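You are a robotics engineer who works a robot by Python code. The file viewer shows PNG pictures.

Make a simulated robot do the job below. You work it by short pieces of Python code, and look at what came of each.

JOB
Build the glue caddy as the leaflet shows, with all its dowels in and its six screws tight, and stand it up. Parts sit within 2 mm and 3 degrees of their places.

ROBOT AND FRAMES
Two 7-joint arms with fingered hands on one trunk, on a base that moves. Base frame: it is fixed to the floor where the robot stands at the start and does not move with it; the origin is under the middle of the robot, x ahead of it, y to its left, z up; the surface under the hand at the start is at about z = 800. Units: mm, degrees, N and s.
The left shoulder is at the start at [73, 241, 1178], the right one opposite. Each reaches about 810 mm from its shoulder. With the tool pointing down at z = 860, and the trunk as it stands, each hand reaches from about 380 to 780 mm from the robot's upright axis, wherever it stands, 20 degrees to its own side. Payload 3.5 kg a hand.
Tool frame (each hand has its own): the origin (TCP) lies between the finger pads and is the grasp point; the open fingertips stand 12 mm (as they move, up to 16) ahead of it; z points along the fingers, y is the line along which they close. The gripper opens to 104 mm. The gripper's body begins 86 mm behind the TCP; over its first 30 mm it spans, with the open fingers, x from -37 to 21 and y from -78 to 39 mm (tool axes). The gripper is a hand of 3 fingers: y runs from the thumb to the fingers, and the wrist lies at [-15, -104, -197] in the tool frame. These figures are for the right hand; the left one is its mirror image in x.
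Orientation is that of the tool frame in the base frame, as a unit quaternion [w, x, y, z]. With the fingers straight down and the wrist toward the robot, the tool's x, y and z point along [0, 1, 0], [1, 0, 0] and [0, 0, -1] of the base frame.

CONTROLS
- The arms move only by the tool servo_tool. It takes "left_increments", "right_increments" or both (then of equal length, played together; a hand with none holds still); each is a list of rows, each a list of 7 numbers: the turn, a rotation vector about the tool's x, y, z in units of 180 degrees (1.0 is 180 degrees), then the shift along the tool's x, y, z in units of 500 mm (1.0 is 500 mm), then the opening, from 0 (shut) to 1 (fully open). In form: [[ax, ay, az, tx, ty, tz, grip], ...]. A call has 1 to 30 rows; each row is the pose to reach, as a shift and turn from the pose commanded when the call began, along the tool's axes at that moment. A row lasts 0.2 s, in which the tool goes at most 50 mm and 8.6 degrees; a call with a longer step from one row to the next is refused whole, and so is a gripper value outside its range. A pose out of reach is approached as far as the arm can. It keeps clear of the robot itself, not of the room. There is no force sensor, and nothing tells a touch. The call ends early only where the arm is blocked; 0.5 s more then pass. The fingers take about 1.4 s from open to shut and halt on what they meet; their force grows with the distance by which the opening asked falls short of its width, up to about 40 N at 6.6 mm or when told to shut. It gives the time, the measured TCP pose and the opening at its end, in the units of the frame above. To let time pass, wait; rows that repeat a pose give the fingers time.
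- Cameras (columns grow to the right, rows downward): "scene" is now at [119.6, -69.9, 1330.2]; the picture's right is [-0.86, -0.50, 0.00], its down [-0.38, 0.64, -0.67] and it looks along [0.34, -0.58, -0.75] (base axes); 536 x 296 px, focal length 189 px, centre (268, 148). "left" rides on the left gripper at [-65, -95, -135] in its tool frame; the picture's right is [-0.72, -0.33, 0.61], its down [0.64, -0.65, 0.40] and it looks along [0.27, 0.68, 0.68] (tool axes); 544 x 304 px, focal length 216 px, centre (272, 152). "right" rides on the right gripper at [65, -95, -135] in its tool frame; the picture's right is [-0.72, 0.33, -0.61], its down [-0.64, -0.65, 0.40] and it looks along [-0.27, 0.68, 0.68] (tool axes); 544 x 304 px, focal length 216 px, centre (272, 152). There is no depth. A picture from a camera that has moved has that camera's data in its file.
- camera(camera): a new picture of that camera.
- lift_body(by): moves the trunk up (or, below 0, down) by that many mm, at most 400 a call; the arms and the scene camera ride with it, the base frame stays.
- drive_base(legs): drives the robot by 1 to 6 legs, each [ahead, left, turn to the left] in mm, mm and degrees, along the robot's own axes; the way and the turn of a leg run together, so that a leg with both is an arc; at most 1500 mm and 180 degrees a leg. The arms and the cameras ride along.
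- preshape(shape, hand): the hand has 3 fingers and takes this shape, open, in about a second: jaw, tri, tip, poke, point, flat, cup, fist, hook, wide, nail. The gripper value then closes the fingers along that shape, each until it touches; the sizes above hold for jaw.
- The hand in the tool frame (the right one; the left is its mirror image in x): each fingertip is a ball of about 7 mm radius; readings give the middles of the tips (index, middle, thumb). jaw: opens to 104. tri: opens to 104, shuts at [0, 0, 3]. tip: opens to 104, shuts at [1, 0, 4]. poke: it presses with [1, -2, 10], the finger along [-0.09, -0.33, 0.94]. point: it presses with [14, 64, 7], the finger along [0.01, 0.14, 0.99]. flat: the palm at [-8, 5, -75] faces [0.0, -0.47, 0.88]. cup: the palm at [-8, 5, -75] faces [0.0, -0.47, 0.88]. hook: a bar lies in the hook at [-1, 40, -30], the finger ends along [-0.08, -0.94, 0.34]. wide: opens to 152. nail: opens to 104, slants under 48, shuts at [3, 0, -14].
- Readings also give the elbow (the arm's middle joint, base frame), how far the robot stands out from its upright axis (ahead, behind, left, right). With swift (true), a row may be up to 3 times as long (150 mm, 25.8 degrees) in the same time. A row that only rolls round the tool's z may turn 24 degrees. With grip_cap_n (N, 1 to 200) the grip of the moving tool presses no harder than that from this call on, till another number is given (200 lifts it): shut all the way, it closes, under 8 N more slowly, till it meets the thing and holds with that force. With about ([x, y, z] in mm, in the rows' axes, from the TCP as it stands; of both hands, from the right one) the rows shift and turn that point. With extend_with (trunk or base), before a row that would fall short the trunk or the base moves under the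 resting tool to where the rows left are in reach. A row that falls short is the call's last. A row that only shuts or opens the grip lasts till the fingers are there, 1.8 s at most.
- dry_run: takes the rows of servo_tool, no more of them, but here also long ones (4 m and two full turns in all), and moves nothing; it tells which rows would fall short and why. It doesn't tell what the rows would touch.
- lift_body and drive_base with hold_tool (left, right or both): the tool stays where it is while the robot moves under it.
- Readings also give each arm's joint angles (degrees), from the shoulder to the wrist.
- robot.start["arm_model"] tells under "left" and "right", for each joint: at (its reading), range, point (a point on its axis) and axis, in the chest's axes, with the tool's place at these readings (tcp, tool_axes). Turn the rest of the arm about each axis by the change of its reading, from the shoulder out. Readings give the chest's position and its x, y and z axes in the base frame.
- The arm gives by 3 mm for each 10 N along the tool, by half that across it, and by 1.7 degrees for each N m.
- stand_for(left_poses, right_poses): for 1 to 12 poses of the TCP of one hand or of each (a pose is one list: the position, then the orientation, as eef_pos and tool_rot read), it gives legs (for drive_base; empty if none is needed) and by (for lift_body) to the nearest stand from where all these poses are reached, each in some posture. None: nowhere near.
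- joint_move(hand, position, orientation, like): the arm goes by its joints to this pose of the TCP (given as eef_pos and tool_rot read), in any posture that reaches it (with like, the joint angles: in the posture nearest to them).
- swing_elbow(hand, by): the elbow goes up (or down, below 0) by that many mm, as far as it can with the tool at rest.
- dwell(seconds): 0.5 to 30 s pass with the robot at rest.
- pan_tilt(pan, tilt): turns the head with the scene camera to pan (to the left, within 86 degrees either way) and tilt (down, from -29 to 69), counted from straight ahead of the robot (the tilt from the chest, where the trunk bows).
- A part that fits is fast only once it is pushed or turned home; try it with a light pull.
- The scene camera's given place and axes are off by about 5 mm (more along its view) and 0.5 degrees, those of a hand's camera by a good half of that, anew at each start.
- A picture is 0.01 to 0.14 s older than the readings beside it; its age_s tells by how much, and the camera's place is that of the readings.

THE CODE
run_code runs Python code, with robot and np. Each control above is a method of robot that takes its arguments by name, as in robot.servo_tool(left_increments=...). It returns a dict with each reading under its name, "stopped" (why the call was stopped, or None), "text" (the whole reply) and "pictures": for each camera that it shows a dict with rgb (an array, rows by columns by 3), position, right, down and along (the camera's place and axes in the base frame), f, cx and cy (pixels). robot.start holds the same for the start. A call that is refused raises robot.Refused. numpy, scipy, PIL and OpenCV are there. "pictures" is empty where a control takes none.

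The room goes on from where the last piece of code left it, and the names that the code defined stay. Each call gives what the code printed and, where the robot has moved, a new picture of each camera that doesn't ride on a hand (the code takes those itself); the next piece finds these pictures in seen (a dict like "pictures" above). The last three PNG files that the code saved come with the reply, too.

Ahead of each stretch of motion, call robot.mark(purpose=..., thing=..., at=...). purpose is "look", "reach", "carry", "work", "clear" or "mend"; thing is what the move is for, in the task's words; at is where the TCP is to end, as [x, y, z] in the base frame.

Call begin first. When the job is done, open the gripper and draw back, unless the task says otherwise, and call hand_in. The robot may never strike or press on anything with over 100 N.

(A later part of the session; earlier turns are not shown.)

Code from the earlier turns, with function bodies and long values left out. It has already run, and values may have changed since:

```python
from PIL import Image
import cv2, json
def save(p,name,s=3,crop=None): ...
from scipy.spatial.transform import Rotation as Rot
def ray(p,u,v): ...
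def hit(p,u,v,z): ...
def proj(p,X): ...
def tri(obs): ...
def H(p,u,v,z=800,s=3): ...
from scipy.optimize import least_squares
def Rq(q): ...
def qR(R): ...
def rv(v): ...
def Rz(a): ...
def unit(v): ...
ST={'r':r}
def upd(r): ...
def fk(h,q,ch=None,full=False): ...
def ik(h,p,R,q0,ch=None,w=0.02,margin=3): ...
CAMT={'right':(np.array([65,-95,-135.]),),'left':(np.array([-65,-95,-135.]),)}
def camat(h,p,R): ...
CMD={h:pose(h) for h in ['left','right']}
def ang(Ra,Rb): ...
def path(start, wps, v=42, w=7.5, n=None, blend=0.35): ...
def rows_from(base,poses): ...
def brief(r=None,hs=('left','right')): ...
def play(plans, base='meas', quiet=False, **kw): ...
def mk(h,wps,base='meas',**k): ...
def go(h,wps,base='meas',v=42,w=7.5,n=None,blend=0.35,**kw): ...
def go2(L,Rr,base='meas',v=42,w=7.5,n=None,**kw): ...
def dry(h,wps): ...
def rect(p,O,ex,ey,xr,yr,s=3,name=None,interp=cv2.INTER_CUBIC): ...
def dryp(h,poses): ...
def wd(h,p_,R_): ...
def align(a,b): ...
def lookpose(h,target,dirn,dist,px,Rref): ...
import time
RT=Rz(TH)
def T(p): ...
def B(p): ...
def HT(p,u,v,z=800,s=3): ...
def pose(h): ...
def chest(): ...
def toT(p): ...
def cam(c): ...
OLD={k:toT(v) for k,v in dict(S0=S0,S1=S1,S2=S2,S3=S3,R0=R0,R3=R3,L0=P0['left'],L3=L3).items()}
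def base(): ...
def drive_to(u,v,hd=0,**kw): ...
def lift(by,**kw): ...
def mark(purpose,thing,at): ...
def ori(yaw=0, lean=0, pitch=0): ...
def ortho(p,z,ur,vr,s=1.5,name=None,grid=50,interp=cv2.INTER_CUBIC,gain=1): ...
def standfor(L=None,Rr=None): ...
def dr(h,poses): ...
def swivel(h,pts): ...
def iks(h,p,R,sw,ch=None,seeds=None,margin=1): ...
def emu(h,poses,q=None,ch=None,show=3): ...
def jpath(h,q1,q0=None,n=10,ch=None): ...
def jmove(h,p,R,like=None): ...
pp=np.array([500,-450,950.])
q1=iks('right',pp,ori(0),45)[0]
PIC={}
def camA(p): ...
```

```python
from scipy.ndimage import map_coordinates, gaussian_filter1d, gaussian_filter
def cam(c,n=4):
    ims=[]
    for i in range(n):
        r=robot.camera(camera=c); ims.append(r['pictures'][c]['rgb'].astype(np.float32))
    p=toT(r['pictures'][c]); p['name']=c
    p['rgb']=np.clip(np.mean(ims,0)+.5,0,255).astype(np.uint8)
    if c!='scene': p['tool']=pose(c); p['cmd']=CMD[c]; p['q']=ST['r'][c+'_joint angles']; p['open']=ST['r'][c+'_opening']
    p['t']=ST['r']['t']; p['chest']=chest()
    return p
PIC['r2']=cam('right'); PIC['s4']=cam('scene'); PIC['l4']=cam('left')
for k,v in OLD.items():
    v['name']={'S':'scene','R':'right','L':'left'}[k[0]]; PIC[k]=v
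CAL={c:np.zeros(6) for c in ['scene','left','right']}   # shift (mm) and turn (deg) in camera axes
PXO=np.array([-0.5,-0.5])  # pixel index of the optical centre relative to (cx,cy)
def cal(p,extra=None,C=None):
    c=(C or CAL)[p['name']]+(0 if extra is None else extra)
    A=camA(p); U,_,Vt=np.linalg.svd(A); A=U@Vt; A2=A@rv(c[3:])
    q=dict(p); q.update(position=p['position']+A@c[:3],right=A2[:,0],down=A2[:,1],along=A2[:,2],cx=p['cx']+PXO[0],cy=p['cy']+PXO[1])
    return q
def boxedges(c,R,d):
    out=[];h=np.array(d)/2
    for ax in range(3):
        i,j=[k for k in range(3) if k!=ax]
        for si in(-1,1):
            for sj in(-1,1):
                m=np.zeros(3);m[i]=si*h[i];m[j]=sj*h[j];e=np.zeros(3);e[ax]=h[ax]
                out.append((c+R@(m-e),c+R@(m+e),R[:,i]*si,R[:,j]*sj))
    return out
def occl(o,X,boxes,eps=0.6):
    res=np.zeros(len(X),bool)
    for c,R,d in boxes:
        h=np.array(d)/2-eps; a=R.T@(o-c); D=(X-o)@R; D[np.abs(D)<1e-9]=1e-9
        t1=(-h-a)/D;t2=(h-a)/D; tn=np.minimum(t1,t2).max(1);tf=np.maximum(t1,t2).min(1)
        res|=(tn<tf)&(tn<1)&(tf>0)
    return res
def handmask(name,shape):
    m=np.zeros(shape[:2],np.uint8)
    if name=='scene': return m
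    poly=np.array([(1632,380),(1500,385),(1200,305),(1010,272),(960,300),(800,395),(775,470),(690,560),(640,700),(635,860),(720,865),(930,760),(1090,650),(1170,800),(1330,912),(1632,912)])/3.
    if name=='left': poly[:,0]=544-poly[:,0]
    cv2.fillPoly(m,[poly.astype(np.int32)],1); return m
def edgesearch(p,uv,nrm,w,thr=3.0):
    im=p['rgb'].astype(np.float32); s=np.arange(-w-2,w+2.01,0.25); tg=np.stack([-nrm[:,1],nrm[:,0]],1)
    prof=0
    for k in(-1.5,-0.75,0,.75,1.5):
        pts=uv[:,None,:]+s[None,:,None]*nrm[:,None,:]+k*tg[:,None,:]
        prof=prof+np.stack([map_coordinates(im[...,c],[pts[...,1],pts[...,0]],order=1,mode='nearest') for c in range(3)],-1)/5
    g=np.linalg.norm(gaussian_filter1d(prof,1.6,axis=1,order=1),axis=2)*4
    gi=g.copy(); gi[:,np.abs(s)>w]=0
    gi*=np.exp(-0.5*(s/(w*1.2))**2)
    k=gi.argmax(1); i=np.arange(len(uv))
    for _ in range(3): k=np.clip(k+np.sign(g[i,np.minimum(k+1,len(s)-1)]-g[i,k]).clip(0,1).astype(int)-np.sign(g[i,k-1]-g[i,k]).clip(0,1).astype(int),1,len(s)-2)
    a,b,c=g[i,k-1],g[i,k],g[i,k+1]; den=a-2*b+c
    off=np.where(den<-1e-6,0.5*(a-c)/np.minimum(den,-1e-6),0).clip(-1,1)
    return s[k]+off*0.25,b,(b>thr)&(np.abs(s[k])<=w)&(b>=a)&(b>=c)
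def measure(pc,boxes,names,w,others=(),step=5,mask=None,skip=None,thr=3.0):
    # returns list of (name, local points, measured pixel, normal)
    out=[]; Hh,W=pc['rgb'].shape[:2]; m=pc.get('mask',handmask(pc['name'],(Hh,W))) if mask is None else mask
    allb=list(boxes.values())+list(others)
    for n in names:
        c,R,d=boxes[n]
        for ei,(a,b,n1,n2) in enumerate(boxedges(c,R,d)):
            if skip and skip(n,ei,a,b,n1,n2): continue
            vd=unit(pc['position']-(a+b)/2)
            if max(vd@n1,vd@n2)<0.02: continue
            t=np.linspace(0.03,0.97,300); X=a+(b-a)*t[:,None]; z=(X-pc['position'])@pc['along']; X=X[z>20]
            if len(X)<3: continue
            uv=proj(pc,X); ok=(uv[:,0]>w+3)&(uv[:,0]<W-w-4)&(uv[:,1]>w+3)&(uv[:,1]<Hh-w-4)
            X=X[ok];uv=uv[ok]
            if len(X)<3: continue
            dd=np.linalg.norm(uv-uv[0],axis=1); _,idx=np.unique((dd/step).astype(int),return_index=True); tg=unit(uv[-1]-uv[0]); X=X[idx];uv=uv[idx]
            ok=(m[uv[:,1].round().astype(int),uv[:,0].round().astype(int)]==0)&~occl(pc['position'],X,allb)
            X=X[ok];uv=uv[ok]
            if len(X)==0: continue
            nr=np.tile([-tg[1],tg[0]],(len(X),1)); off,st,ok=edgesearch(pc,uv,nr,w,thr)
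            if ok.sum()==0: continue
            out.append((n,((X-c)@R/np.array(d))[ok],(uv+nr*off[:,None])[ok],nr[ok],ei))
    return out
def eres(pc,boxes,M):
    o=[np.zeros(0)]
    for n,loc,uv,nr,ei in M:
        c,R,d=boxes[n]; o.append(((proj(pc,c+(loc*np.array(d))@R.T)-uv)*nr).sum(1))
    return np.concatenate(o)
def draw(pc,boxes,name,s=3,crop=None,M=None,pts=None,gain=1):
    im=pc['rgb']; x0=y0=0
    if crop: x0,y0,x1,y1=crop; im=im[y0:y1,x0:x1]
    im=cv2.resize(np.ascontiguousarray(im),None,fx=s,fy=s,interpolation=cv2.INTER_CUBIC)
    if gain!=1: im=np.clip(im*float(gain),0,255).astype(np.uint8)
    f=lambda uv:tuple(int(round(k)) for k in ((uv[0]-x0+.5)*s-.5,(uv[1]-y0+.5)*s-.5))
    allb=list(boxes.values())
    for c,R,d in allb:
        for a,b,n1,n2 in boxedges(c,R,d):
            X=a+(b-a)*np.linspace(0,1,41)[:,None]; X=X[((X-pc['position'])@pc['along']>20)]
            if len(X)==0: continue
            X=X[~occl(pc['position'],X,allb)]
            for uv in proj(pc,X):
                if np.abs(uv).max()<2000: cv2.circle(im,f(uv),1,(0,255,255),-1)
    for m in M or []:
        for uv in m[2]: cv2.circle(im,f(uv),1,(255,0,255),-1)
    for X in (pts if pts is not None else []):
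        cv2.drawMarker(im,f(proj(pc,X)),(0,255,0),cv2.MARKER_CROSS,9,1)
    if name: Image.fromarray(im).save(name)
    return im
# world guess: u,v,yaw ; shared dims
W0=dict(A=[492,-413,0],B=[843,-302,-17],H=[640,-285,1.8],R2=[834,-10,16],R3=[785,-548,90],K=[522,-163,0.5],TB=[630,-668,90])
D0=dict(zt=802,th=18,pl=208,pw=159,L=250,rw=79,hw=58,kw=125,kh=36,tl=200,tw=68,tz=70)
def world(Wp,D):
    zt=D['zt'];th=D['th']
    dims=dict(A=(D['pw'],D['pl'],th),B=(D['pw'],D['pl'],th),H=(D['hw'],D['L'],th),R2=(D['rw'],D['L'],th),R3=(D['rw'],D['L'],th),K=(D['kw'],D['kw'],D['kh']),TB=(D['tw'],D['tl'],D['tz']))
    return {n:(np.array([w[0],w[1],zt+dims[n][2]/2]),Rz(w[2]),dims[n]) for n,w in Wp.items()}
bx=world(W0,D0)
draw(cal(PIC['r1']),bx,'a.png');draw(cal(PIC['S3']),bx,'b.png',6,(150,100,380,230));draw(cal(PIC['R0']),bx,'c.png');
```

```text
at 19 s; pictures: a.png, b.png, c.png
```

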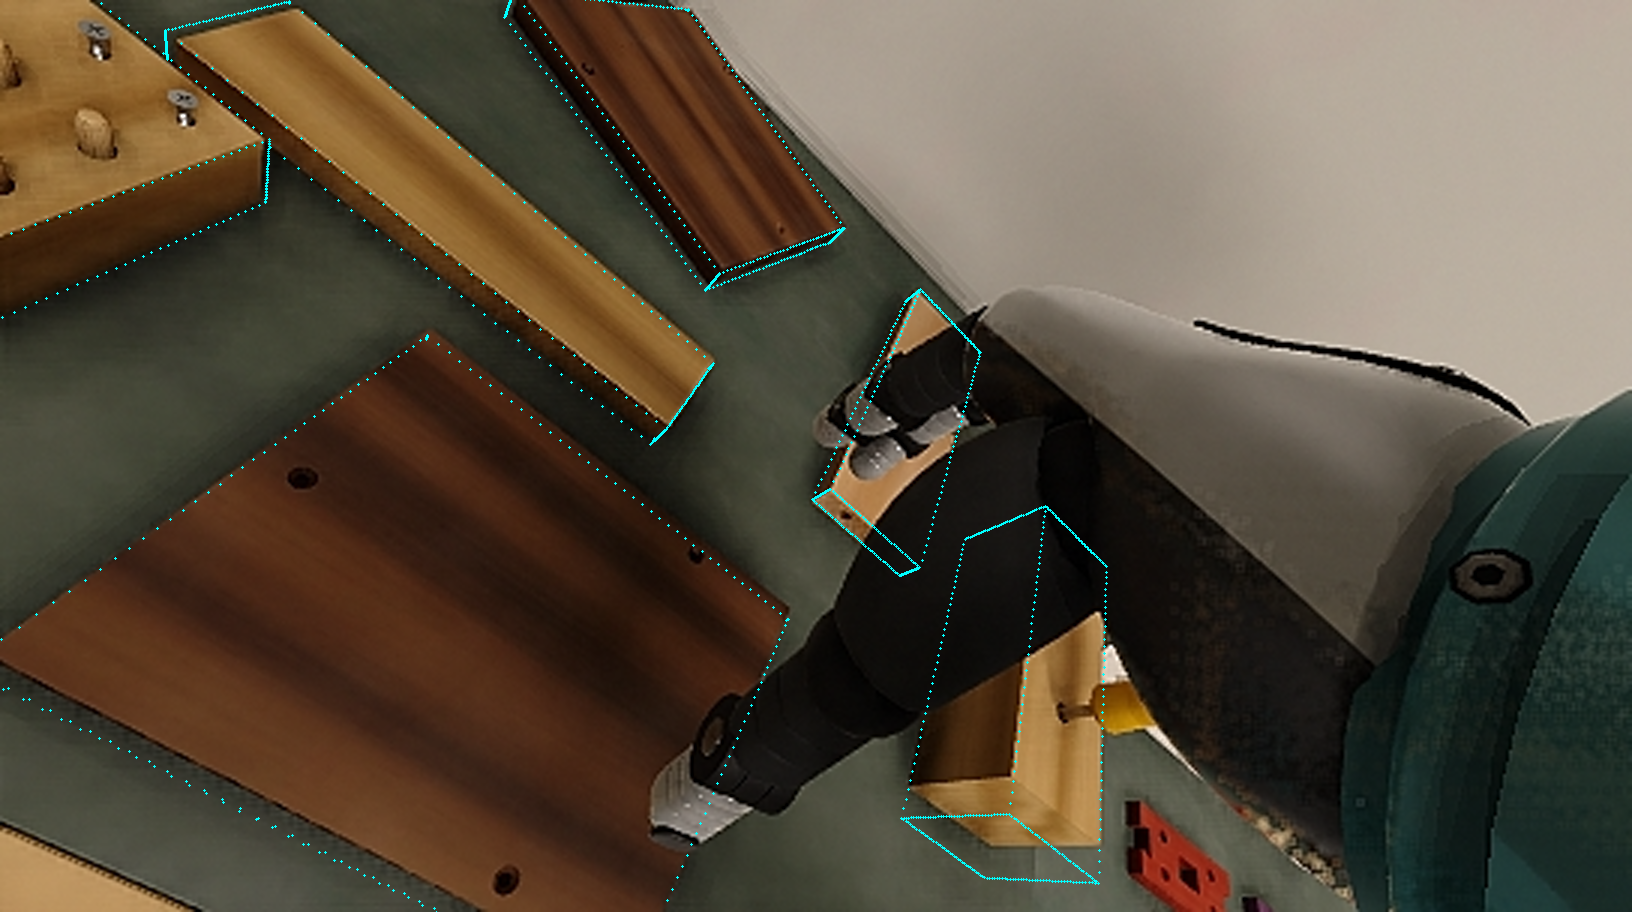

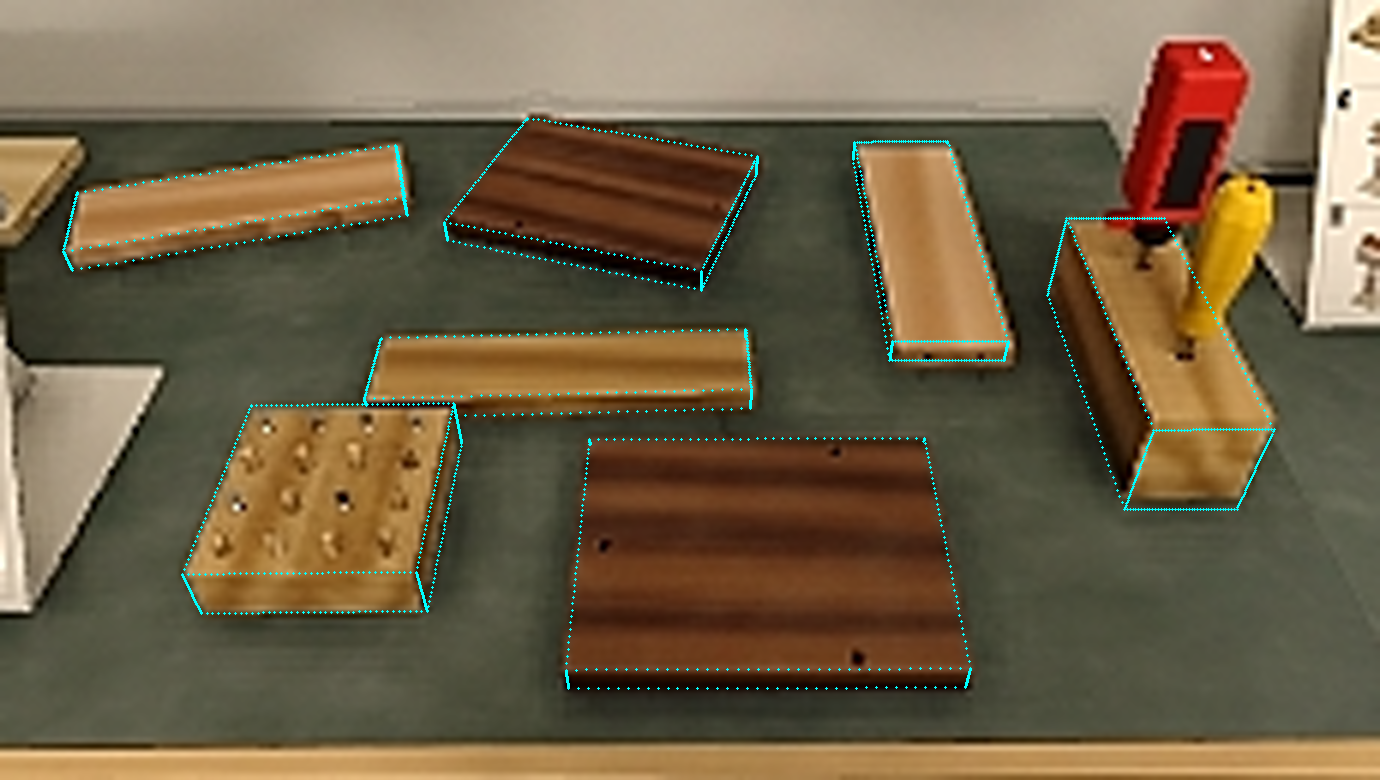

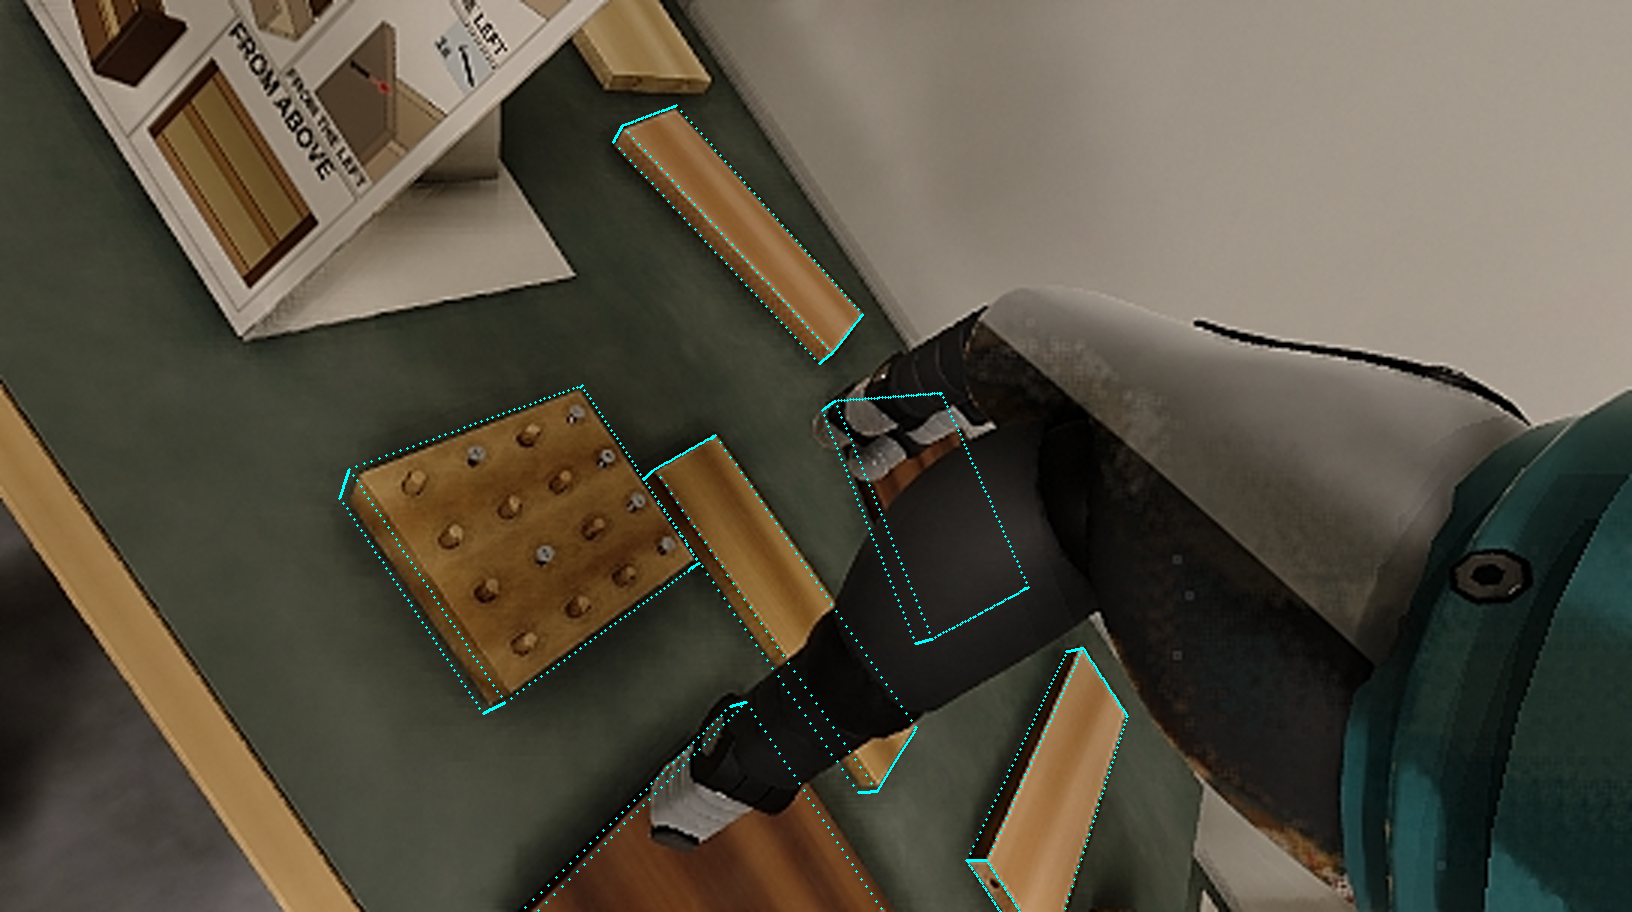

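```python
from scipy.sparse import lil_matrix
def polymask(polys,s=3,shape=(296,536)):
    m=np.zeros(shape,np.uint8)
    for p_ in polys: cv2.fillPoly(m,[(np.array(p_)/s).astype(np.int32)],1)
    return m
PIC['S1']['mask']=polymask([[(1275,390),(1340,300),(1608,280),(1608,420),(1560,430),(1450,550),(1400,530),(1460,380)],[(580,150),(1050,220),(955,545),(580,450)]])
PIC['S0']['mask']=polymask([[(675,330),(690,230),(850,0),(1000,0),(1300,330),(1608,500),(1608,888),(900,888),(1000,430),(1060,320),(900,220),(830,260),(835,370),(790,365),(750,260),(715,330)],[(0,440),(420,310),(595,615),(0,888)]])
PIC['S3']['mask']=polymask([[(0,150),(450,320),(470,610),(0,610)],[(1000,310),(1100,310),(1090,470),(1000,440)]])
PIC['s4']['mask']=polymask([[(0,150),(450,320),(470,610),(0,610)],[(1000,310),(1100,310),(1090,470),(1000,440)],[(735,500),(870,395),(1200,590),(1608,800),(1608,888),(1300,888),(900,570),(860,600),(810,590),(810,530)]])
USE={'r1':'A B H K TB','r2':'A B H K','R0':'K H R2 R3','R3':'A R3 TB','S3':'A B H R2 R3 K TB','S1':'A B H K','S0':'A B H K R3 TB','L3':'A B H K R2','l4':'A B H K R2','s4':'B K R2 TB A'}
PRE={'R0','S1','S0'}
def bundle(Wp,D,USE,ws,CALp,EX=None,fixD={},sig=(0.7,0.12),Dsig={}):
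    names=list(Wp);dk=list(D);pk=list(USE);ck=['scene','left','right']
    EX=EX or {k:np.zeros(6) for k in pk}
    x=np.r_[np.ravel([Wp[n] for n in names]),[D[k] for k in dk],np.ravel([CALp[c] for c in ck]),np.ravel([EX[k] for k in pk]),np.zeros(3)].astype(float)
    def un(x):
        i=3*len(names); Wp={n:x[3*j:3*j+3] for j,n in enumerate(names)}; D=dict(zip(dk,x[i:i+len(dk)])); i+=len(dk)
        C={c:x[i+6*j:i+6*j+6] for j,c in enumerate(ck)}; i+=18
        E={k:x[i+6*j:i+6*j+6] for j,k in enumerate(pk)}
        return Wp,D,C,E,x[-3:]
    def pcs(C,E,bo):
        o={}
        for k in pk:
            q=cal(PIC[k],E[k],C)
            if k in PRE:
                Rb=Rz(bo[2]); q['position']=Rb@q['position']+[bo[0],bo[1],0]
                for a in('right','down','along'): q[a]=Rb@q[a]
            o[k]=q
        return o
    for w in ws:
        Wp,D,C,E,bo=un(x); bx=world(Wp,D); PC=pcs(C,E,bo)
        M={k:measure(PC[k],bx,USE[k].split(),w,step=6) for k in pk}
        def f(x):
            Wp,D,C,E,bo=un(x); bx=world(Wp,D); PC=pcs(C,E,bo); o=[]
            for k in pk:
                e=eres(PC[k],bx,M[k]); sc=max(w/5,0.35); o.append(np.sign(e)*np.sqrt(np.log1p((e/sc)**2))*sc/0.8)
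                o.append(E[k]/np.repeat(sig,3))
            o+= [C['scene']/[4,4,6,.5,.5,.5],C['left']/[2.5,2.5,3,.3,.3,.3],C['right']/[2.5,2.5,3,.3,.3,.3],bo/[2,2,.15]]
            o.append(np.array([(D[k]-v)/0.1 for k,v in fixD.items()]))
            return np.concatenate(o)
        s=least_squares(f,x,max_nfev=12); x=s.x
    Wp,D,C,E,bo=un(x); bx=world(Wp,D); PC=pcs(C,E,bo)
    sd=np.sqrt(np.diag(np.linalg.inv(s.jac.T@s.jac))); sW,sD,sC,sE,_=un(sd)
    for k in pk: print(k,len(eres(PC[k],bx,M[k])),'med',np.median(np.abs(eres(PC[k],bx,M[k]))).round(2),E[k])
    print({k:(round(float(v),1),round(float(sD[k]),1)) for k,v in D.items()}); print(Wp); print(C,sC,bo)
    return Wp,D,C,E,PC,M
t0=time.time()
Wp,D,C,E,PC,M=bundle(W0,D0,USE,[7,5,3,2,1.5],CAL)
print(time.time()-t0)
bx=world(Wp,D)
draw(PC['r1'],bx,'a.png',M=M['r1']);draw(PC['r2'],bx,'b.png',M=M['r2']);
```

```text
r1 354 med 0.1 [ 0.31  0.04 -0.49  0.06 -0.   -0.09]
r2 304 med 0.12 [-0.39  0.29  0.46 -0.11 -0.05  0.06]
R0 185 med 0.09 [ 0.18 -0.1  -0.15  0.02  0.    0.05]
R3 146 med 0.17 [ 0.02 -0.13  0.17  0.01  0.04  0.03]
S3 257 med 0.12 [ 0.02 -0.04 -0.01  0.01  0.01 -0.  ]
S1 211 med 0.14 [ 0.09  0.06  0.07 -0.04 -0.02  0.03]
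S0 168 med 0.1 [-0.06 -0.04 -0.03  0.02  0.   -0.04]
L3 274 med 0.21 [-0.06  0.06 -0.02  0.    0.    0.01]
l4 262 med 0.19 [-0.02  0.17 -0.   -0.02 -0.    0.01]
s4 159 med 0.11 [ 0.   -0.06  0.07  0.01 -0.    0.  ]
{'zt': (801.3, 2.1), 'th': (16.5, 0.2), 'pl': (210.6, 0.7), 'pw': (160.4, 0.5), 'L': (249.2, 0.9), 'rw': (80.1, 0.6), 'hw': (59.5, 0.3), 'kw': (120.2, 0.4), 'kh': (35.3, 0.2), 'tl': (188.4, 2.4), 'tw': (70.6, 0.6), 'tz': (69.1, 0.7)}
{'A': array([ 496.74, -414.09,    0.38]), 'B': array([ 850.58, -303.34,  -17.36]), 'H': array([ 643.23, -287.77,    2.36]), 'R2': array([836.61, -14.53,  16.22]), 'R3': array([ 783.81, -550.43,   90.48]), 'K': array([ 523.74, -164.97,    0.93]), 'TB': array([ 639.97, -670.41,   90.56])}
{'scene': array([ 1.72, -2.53,  7.29, -0.08, -0.11, -0.31]), 'left': array([-1.08,  2.95, -0.46, -0.09,  0.01,  0.09]), 'right': array([ 1.42,  1.34, -0.14, -0.18, -0.07,  0.27])} {'scene': array([1.57, 1.83, 1.87, 0.12, 0.12, 0.13]), 'left': array([1.62, 1.56, 1.8 , 0.14, 0.14, 0.14]), 'right': array([1.55, 1.38, 1.8 , 0.11, 0.1 , 0.11])} [ 0.74 -0.44 -0.01]
95.61327576637268
at 19 s; pictures: a.png, b.png
```

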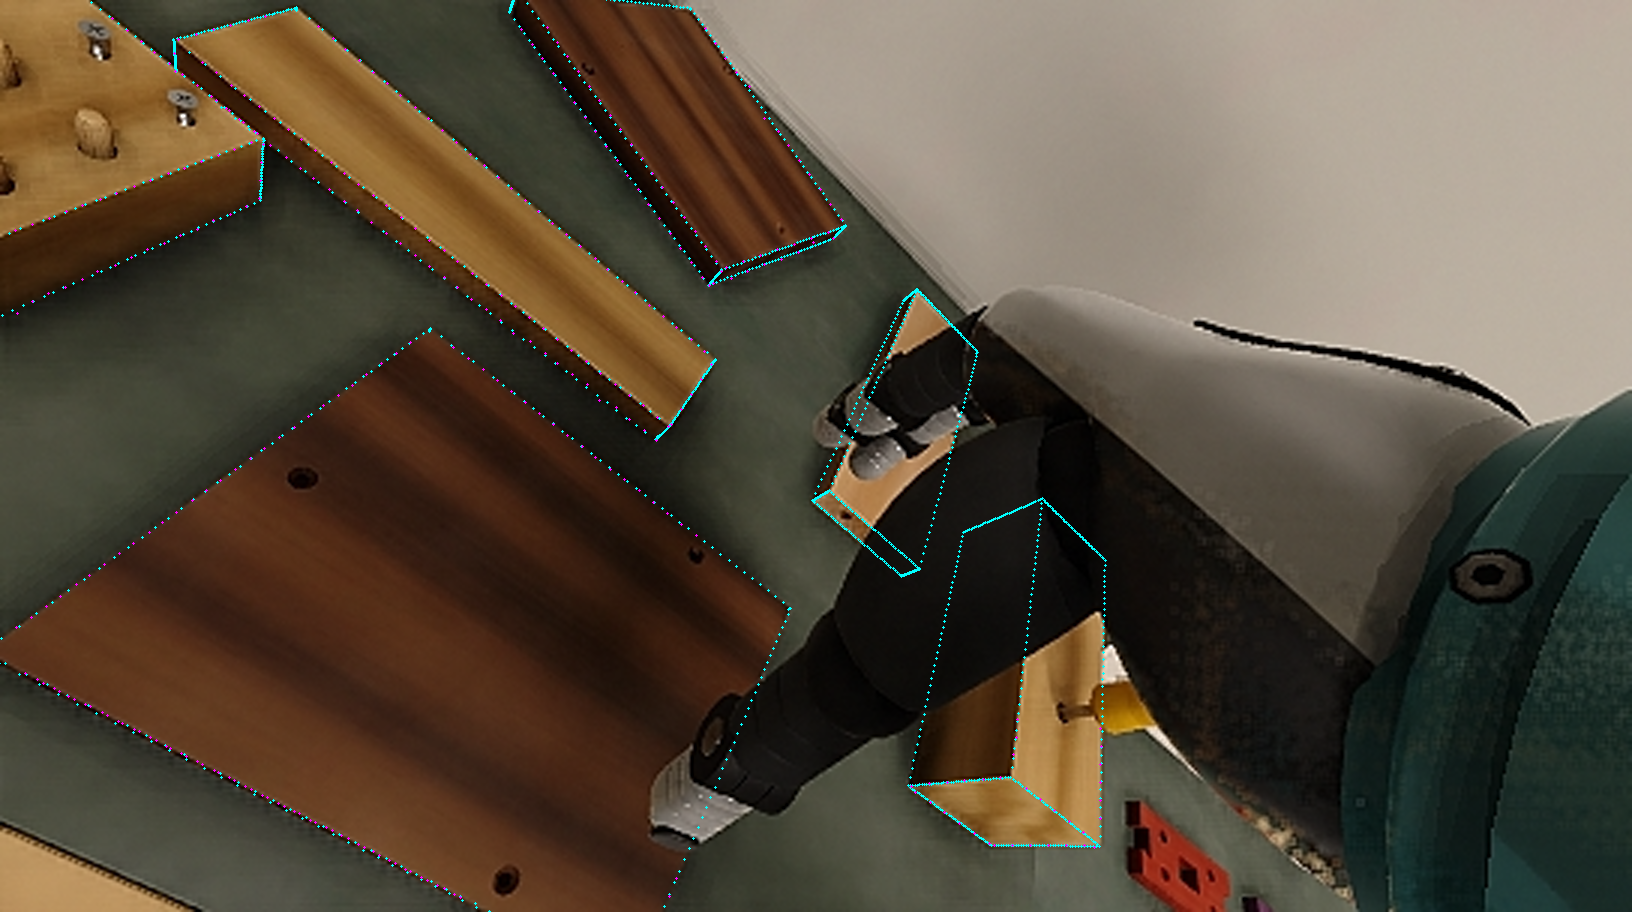

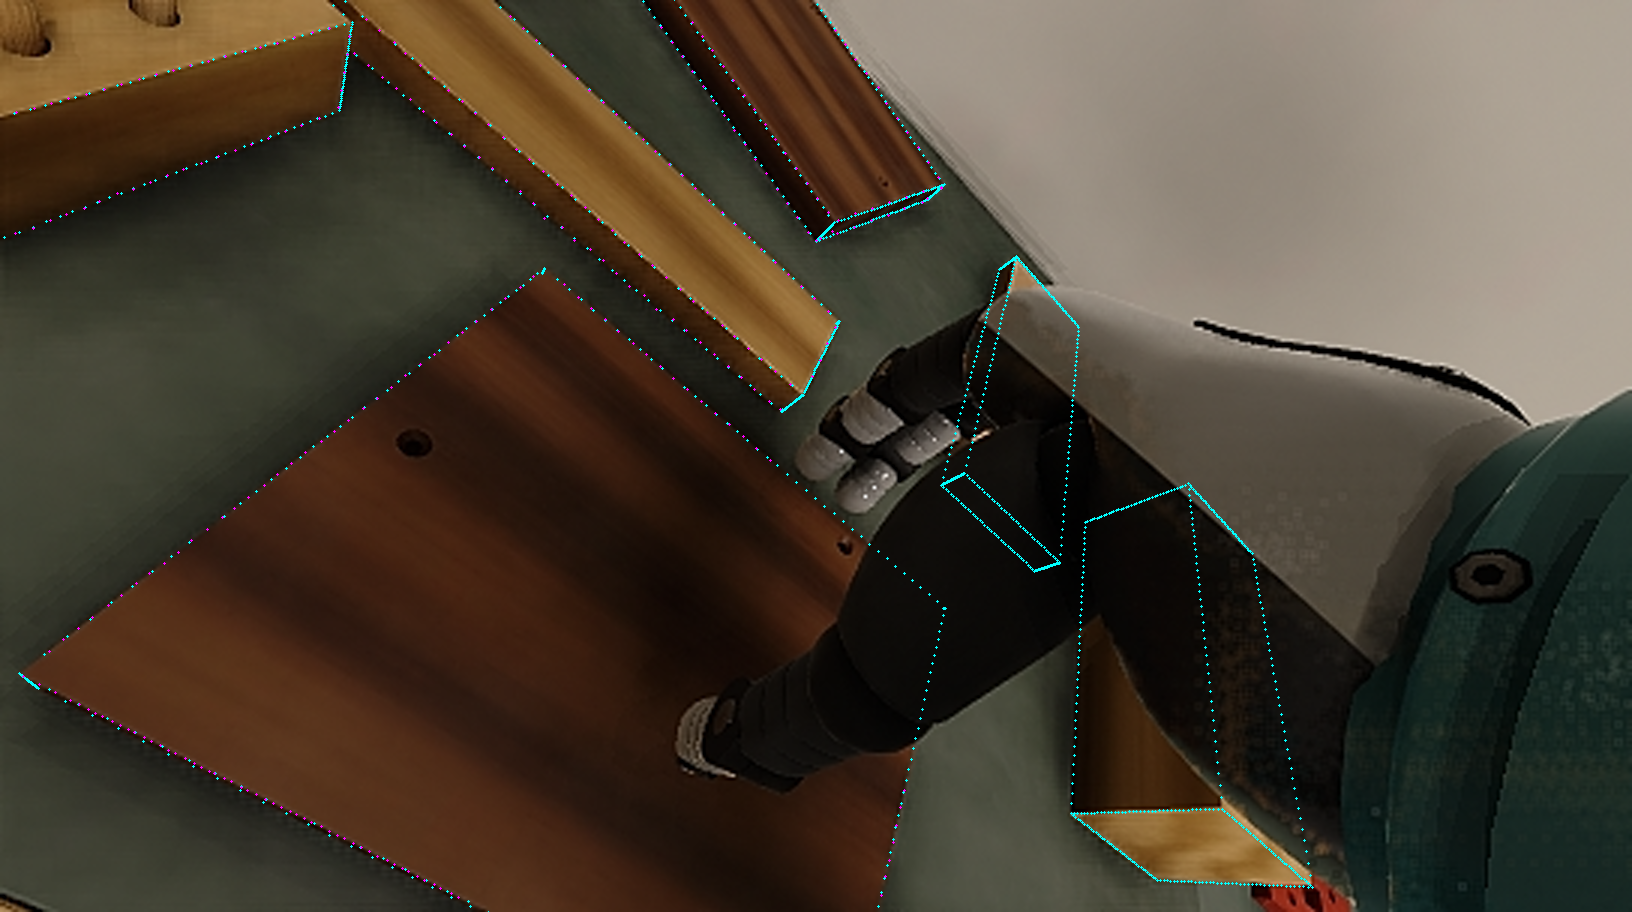

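```python
CAL.update(C)
def Hp(pc,u,v,z,s=3): return hit(pc,(u+.5)/s-.5,(v+.5)/s-.5,z)
print('r1',Hp(PC['r1'],3,825,801),Hp(PC['r1'],190,908,801))
print('R0',Hp(PC['R0'],2,383,801),Hp(PC['R0'],360,908,801),'outer',Hp(PC['R0'],2,498,801),Hp(PC['R0'],283,908,801))
print('S3',Hp(PC['S3'],800,672,801),Hp(PC['S3'],800,686,801),Hp(PC['S3'],1165,670,801),Hp(PC['S3'],1003,361,801))
print('L3',Hp(PC['L3'],1628,385,801),Hp(PC['L3'],1628,447,801))
ortho(PC['S3'],801,(300,420),(-760,-560),6,'a.png',grid=20);
save(PIC['R3'],'b.png',8,(130,130,230,230))
```

```text
r1 [ 387.87 -341.55  801.  ] [ 388.32 -390.97  801.  ]
R0 [384.54  -9.09 801.  ] [ 387.04 -263.53  801.  ] outer [367.31 -55.47 801.  ] [ 369.38 -244.74  801.  ]
S3 [ 386.83 -380.28  801.  ] [ 372.38 -380.37  801.  ] [ 390.06 -747.94  801.  ] [ 974.28 -741.06  801.  ]
L3 [ 388.72 -391.    801.  ] [ 367.14 -366.89  801.  ]
at 19 s; pictures: a.png, b.png
```

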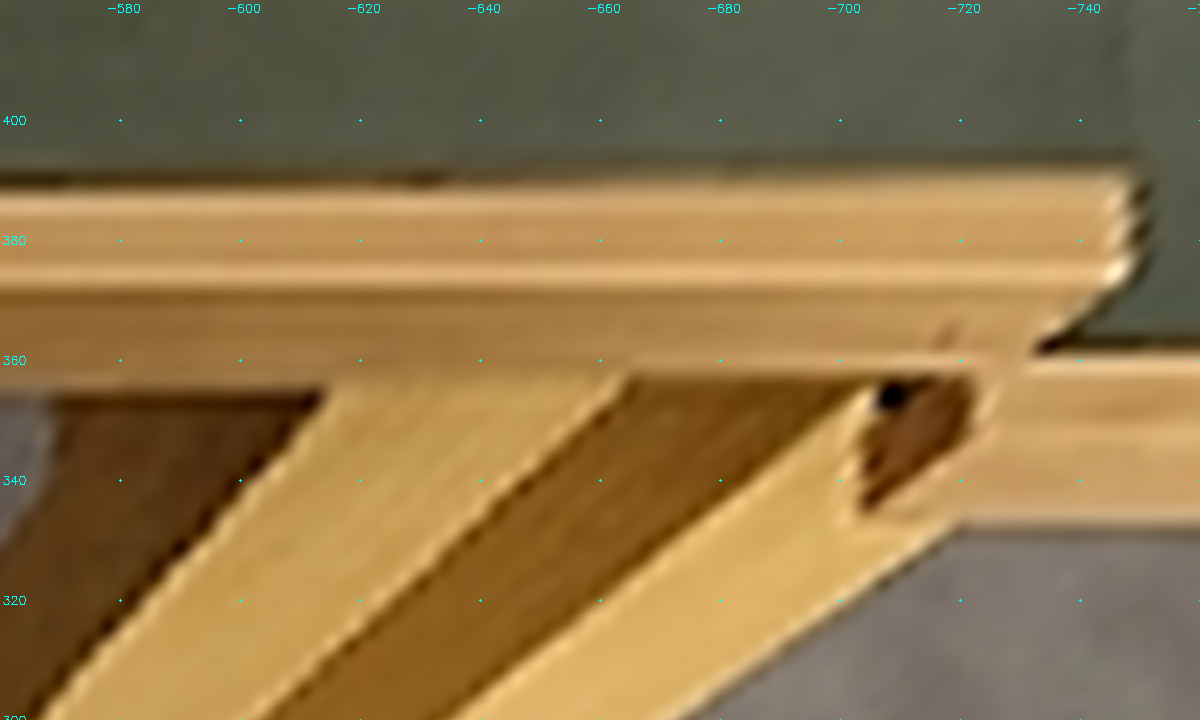

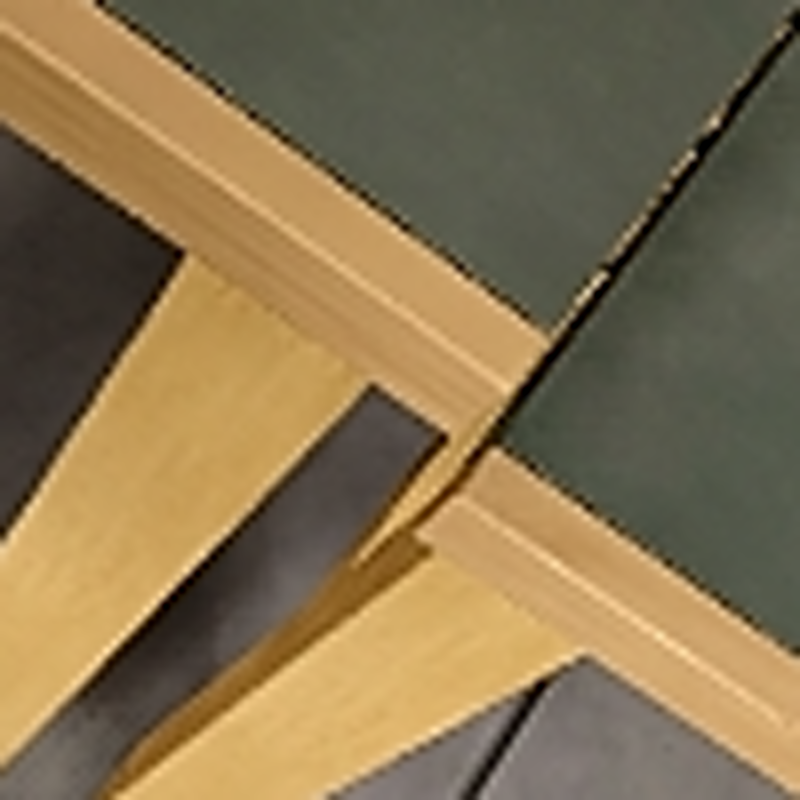

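```python
mark('carry','near end panel',[421,-662,824])
def rel(h,d,R=None,g=None,n=None,v=42,**kw):
    p,Rc=CMD[h]; return go(h,[(p+np.array(d,float),Rc if R is None else R,g)],base='cmd',n=n,v=v,**kw)
print(CMD['right'][0])
go('right',[([507,-416,836],ori(0),0.65),([507,-416,823],)],base='cmd',v=20)
print(ST['r']['right_fingertips'])
rel('right',[-35,-45,0],v=20)
PIC['r3']=cam('right')
bx=world(Wp,D); c,R_,d=bx['A']; bx['A']=(c+[-35,-45,0],R_,d)
draw(cal(PIC['r3']),bx,'a.png');
```

```text
[ 505. -420.  870.]
right p [ 507.13 -413.77  830.2 ] z [ 0.    0.01 -1.  ] y [1. 0. 0.] open 65.6 cmd-meas [-0.13 -2.23 -7.2 ] 0.38 q [55.0, 9.1, -56.9, 82.6, 13.4, -80.2, 54.1]
t 20.8 stopped None
[[6.3, 39.9, 4.2], [-11.3, 40.9, 3.2], [-1.1, -40.7, 3.2]]
right p [ 472.36 -457.97  829.1 ] z [ 0.    0.01 -1.  ] y [1. 0. 0.] open 48.9 cmd-meas [-0.36 -3.03 -6.1 ] 0.61 q [50.5, 19.1, -56.3, 97.2, 15.1, -83.6, 55.8]
t 22.1 stopped None
at 22 s; pictures: scene, a.png
```

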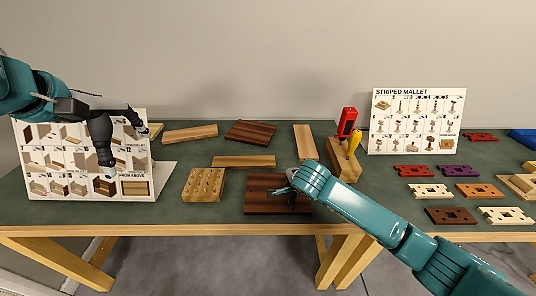

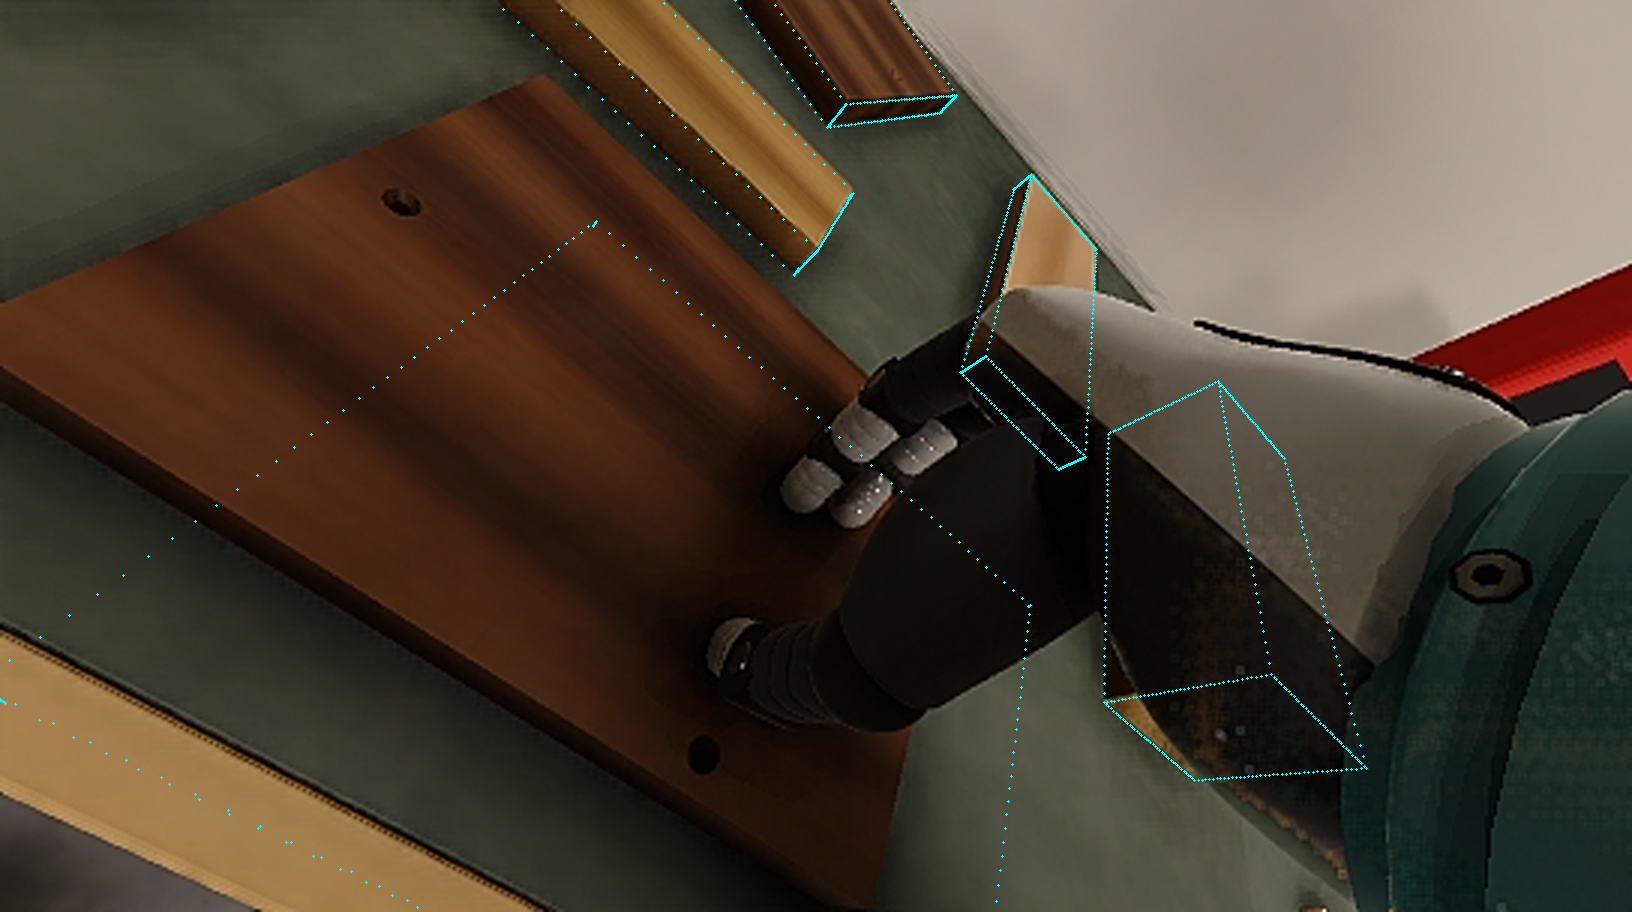

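```python
def fitbox(pics,c,R,d,dof='xyw',ws=(8,5,3,2,1.5),others=(),skip=None,step=5,prior=None,verbose=True,thr=3.0):
    # pics: calibrated pictures; dof: letters of x y z (shift) a b w (turn about u, v, z)
    idx=['xyzabw'.index(k) for k in dof]; x=np.zeros(len(idx))
    def un(x):
        f=np.zeros(6);f[idx]=x; return {'o':(c+f[:3],rv(f[3:])@R,d)}
    for w in ws:
        b=un(x); Ms=[measure(p,b,['o'],w,others,step=step,skip=skip,thr=thr) for p in pics]; sc=max(w/5,0.35)
        def f(x):
            b=un(x); e=np.concatenate([eres(p,b,m) for p,m in zip(pics,Ms)])
            return np.r_[np.sign(e)*np.sqrt(np.log1p((e/sc)**2))*sc/0.8,x/(np.array(prior) if prior is not None else 30)]
        s=least_squares(f,x,max_nfev=15);x=s.x
    b=un(x); sd=np.sqrt(np.diag(np.linalg.inv(s.jac.T@s.jac)))
    if verbose: print('fit',b['o'][0],'turn',np.degrees(Rot.from_matrix(b['o'][1]).as_rotvec()),'dx',x,'sd',sd,'n',[len(eres(p,b,m)) for p,m in zip(pics,Ms)],'med',[round(float(np.median(np.abs(eres(p,b,m)))),2) for p,m in zip(pics,Ms) if m])
    return b['o'],Ms
BX=world(Wp,D)
BX['A'],_=fitbox([cal(PIC['r3'])],*BX['A'])
c,R_,d=BX['A']; Cn=c+R_@[80,105,0]
th_=Cn+[-62,7,0]; fi=Cn+[14,-52,0]; mid=(th_+fi)/2; yaw=np.degrees(np.arctan2(*(fi-th_)[[1,0]])); g=(np.linalg.norm(fi-th_)-14)/104
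print(mid,yaw,g)
m0=np.r_[mid[:2]+[7,9],0]
wp=[(CMD['right'][0]+[10,20,30],ori(-5),0.7),(m0+[0,0,850],ori(yaw),g),(m0+[0,0,814],)]
dryp('right',mk('right',wp+[(m0+[-55,-120,814],),(m0+[-93,-255,814],)]))
```

```text
fit [ 498.   -412.61  809.55] turn [0.  0.  0.4] dx [1.26 1.48 0.02] sd [0.07 0.09 0.06] n [174] med [0.19]
[ 553.25 -329.55  809.55] -37.822754149144984 0.7905125451275956
right hand would fall short: row 6, 7 (row 6: joint 2 at its end (1 is at the shoulder); short by 21.0 mm and 4.0 degrees; another posture of the arm reaches the last pose; with extend_with the robot looks for a place from which the rows are in reach)
right fingertips at the last pose, as now bent (base frame): [[241.0, -732.0, 804.0], [230.0, -746.0, 805.0], [210.0, -685.0, 806.0]]
at 22 s; pictures: scene
```

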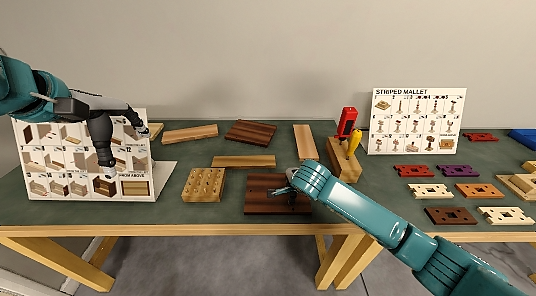

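```python
mark('reach','near end panel',m0+[0,0,814])
go2([([360,-90,1160],ori(0),1.0)],[([465,-480,870],ori(-10),0.7),([460,-545,910],ori(yaw),g)])
drive_to(30,-160)
brief()
wp=[(m0+[0,0,850],ori(yaw),g),(m0+[0,0,814],)]
dryp('right',mk('right',wp+[(m0+[-55,-120,814],),(m0+[-93,-255,814],)]))
```

```text
left p [ 360.01  -91.07 1159.2 ] z [ 0.    0.01 -1.  ] y [ 1. -0.  0.] open 98.0 cmd-meas [1.31 1.27 1.1 ] 0.34 q [123.5, 70.5, -79.1, 125.7, 86.4, -92.2, 54.8]
right p [ 459.84 -548.33  904.1 ] z [-0.01 -0.01 -1.  ] y [ 0.79 -0.62 -0.  ] open 83.9 cmd-meas [-0.12  1.1   0.66] 0.45 q [58.9, 23.1, -55.0, 104.8, 16.5, -115.0, 84.6]
t 24.2 stopped None
base T (array([  30.07, -157.71,    0.  ]), 0.0) stopped None
left p [ 458.37  131.25 1160.5 ] z [ 0.  0. -1.] y [1. 0. 0.] open 98.0 cmd-meas [0. 0. 0.] 0.0 q [123.5, 70.4, -79.1, 125.7, 86.4, -92.2, 54.8]
right p [ 559.38 -325.43  903.7 ] z [-0.01 -0.01 -1.  ] y [ 0.79 -0.61 -0.  ] open 83.9 cmd-meas [0. 0. 0.] 0.0 q [58.8, 23.1, -55.0, 104.8, 16.5, -115.0, 84.5]
t 26.4 stopped None
every row is in reach
right fingertips at the last pose, as now bent (base frame): [[253.0, -744.0, 809.0], [238.0, -754.0, 810.0], [199.0, -664.0, 811.0]]
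at 26 s; pictures: scene
```

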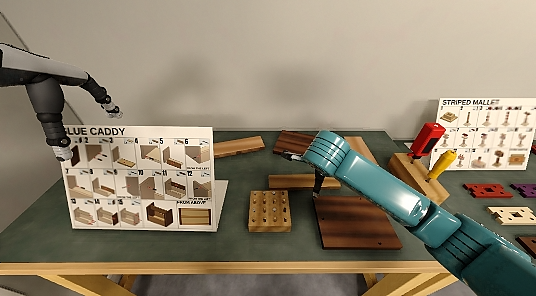

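```python
def go(h,wps,base='cmd',v=42,w=7.5,n=None,blend=0.35,**kw):
    return play({h:mk(h,wps,base,v=v,w=w,n=n,blend=blend)},base,**kw)
def go2(L,Rr,base='cmd',v=42,w=7.5,n=None,**kw):
    a=mk('left',L,base,v=v,w=w,n=n);b=mk('right',Rr,base,v=v,w=w,n=n);N=max(len(a),len(b))
    return play({'left':mk('left',L,base,v=v,w=w,n=N),'right':mk('right',Rr,base,v=v,w=w,n=N)},base,**kw)
PIC['r4']=cam('right'); PIC['s5']=cam('scene')
BX['A'],_=fitbox([cal(PIC['r4'])],*BX['A'])
go('right',[(m0+[0,0,850],ori(yaw),g),(m0+[0,0,815],)],v=30)
PIC['r5']=cam('right')
mark('carry','near end panel',m0+[-93,-255,815])
go('right',[(m0+[-57,-120,815],)],v=25)
PIC['r6']=cam('right')
c,R_,d=BX['A']; b_,_=fitbox([cal(PIC['r6'])],c+[-50,-111,0],R_,d,ws=(20,12,6,3,2))
draw(cal(PIC['r6']),{'A':b_,'TB':BX['TB']},'a.png');
```

```text
fit [ 497.24 -413.88  809.55] turn [0.   0.   0.45] dx [-0.76 -1.27  0.04] sd [0.66 0.23 0.33] n [56] med [0.23]
right p [ 561.79 -321.47  815.  ] z [ 0.  0. -1.] y [ 0.79 -0.62  0.  ] open 84.0 cmd-meas [-1.54  0.91  0.  ] 0.23 q [50.8, 22.4, -58.7, 97.2, 9.6, -102.5, 87.8]
t 27.6 stopped None
right p [ 504.53 -440.07  816.  ] z [ 0.  0. -1.] y [ 0.79 -0.62  0.  ] open 64.5 cmd-meas [-1.28 -0.48 -1.  ] 0.32 q [40.5, 46.7, -52.9, 116.5, 15.9, -96.5, 88.6]
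t 29.5 stopped None
fit [ 452.27 -539.26  809.55] turn [0.   0.   2.07] dx [  5.03 -14.37   1.62] sd [0.62 0.33 0.44] n [11] med [0.14]
at 30 s; pictures: scene, a.png
```

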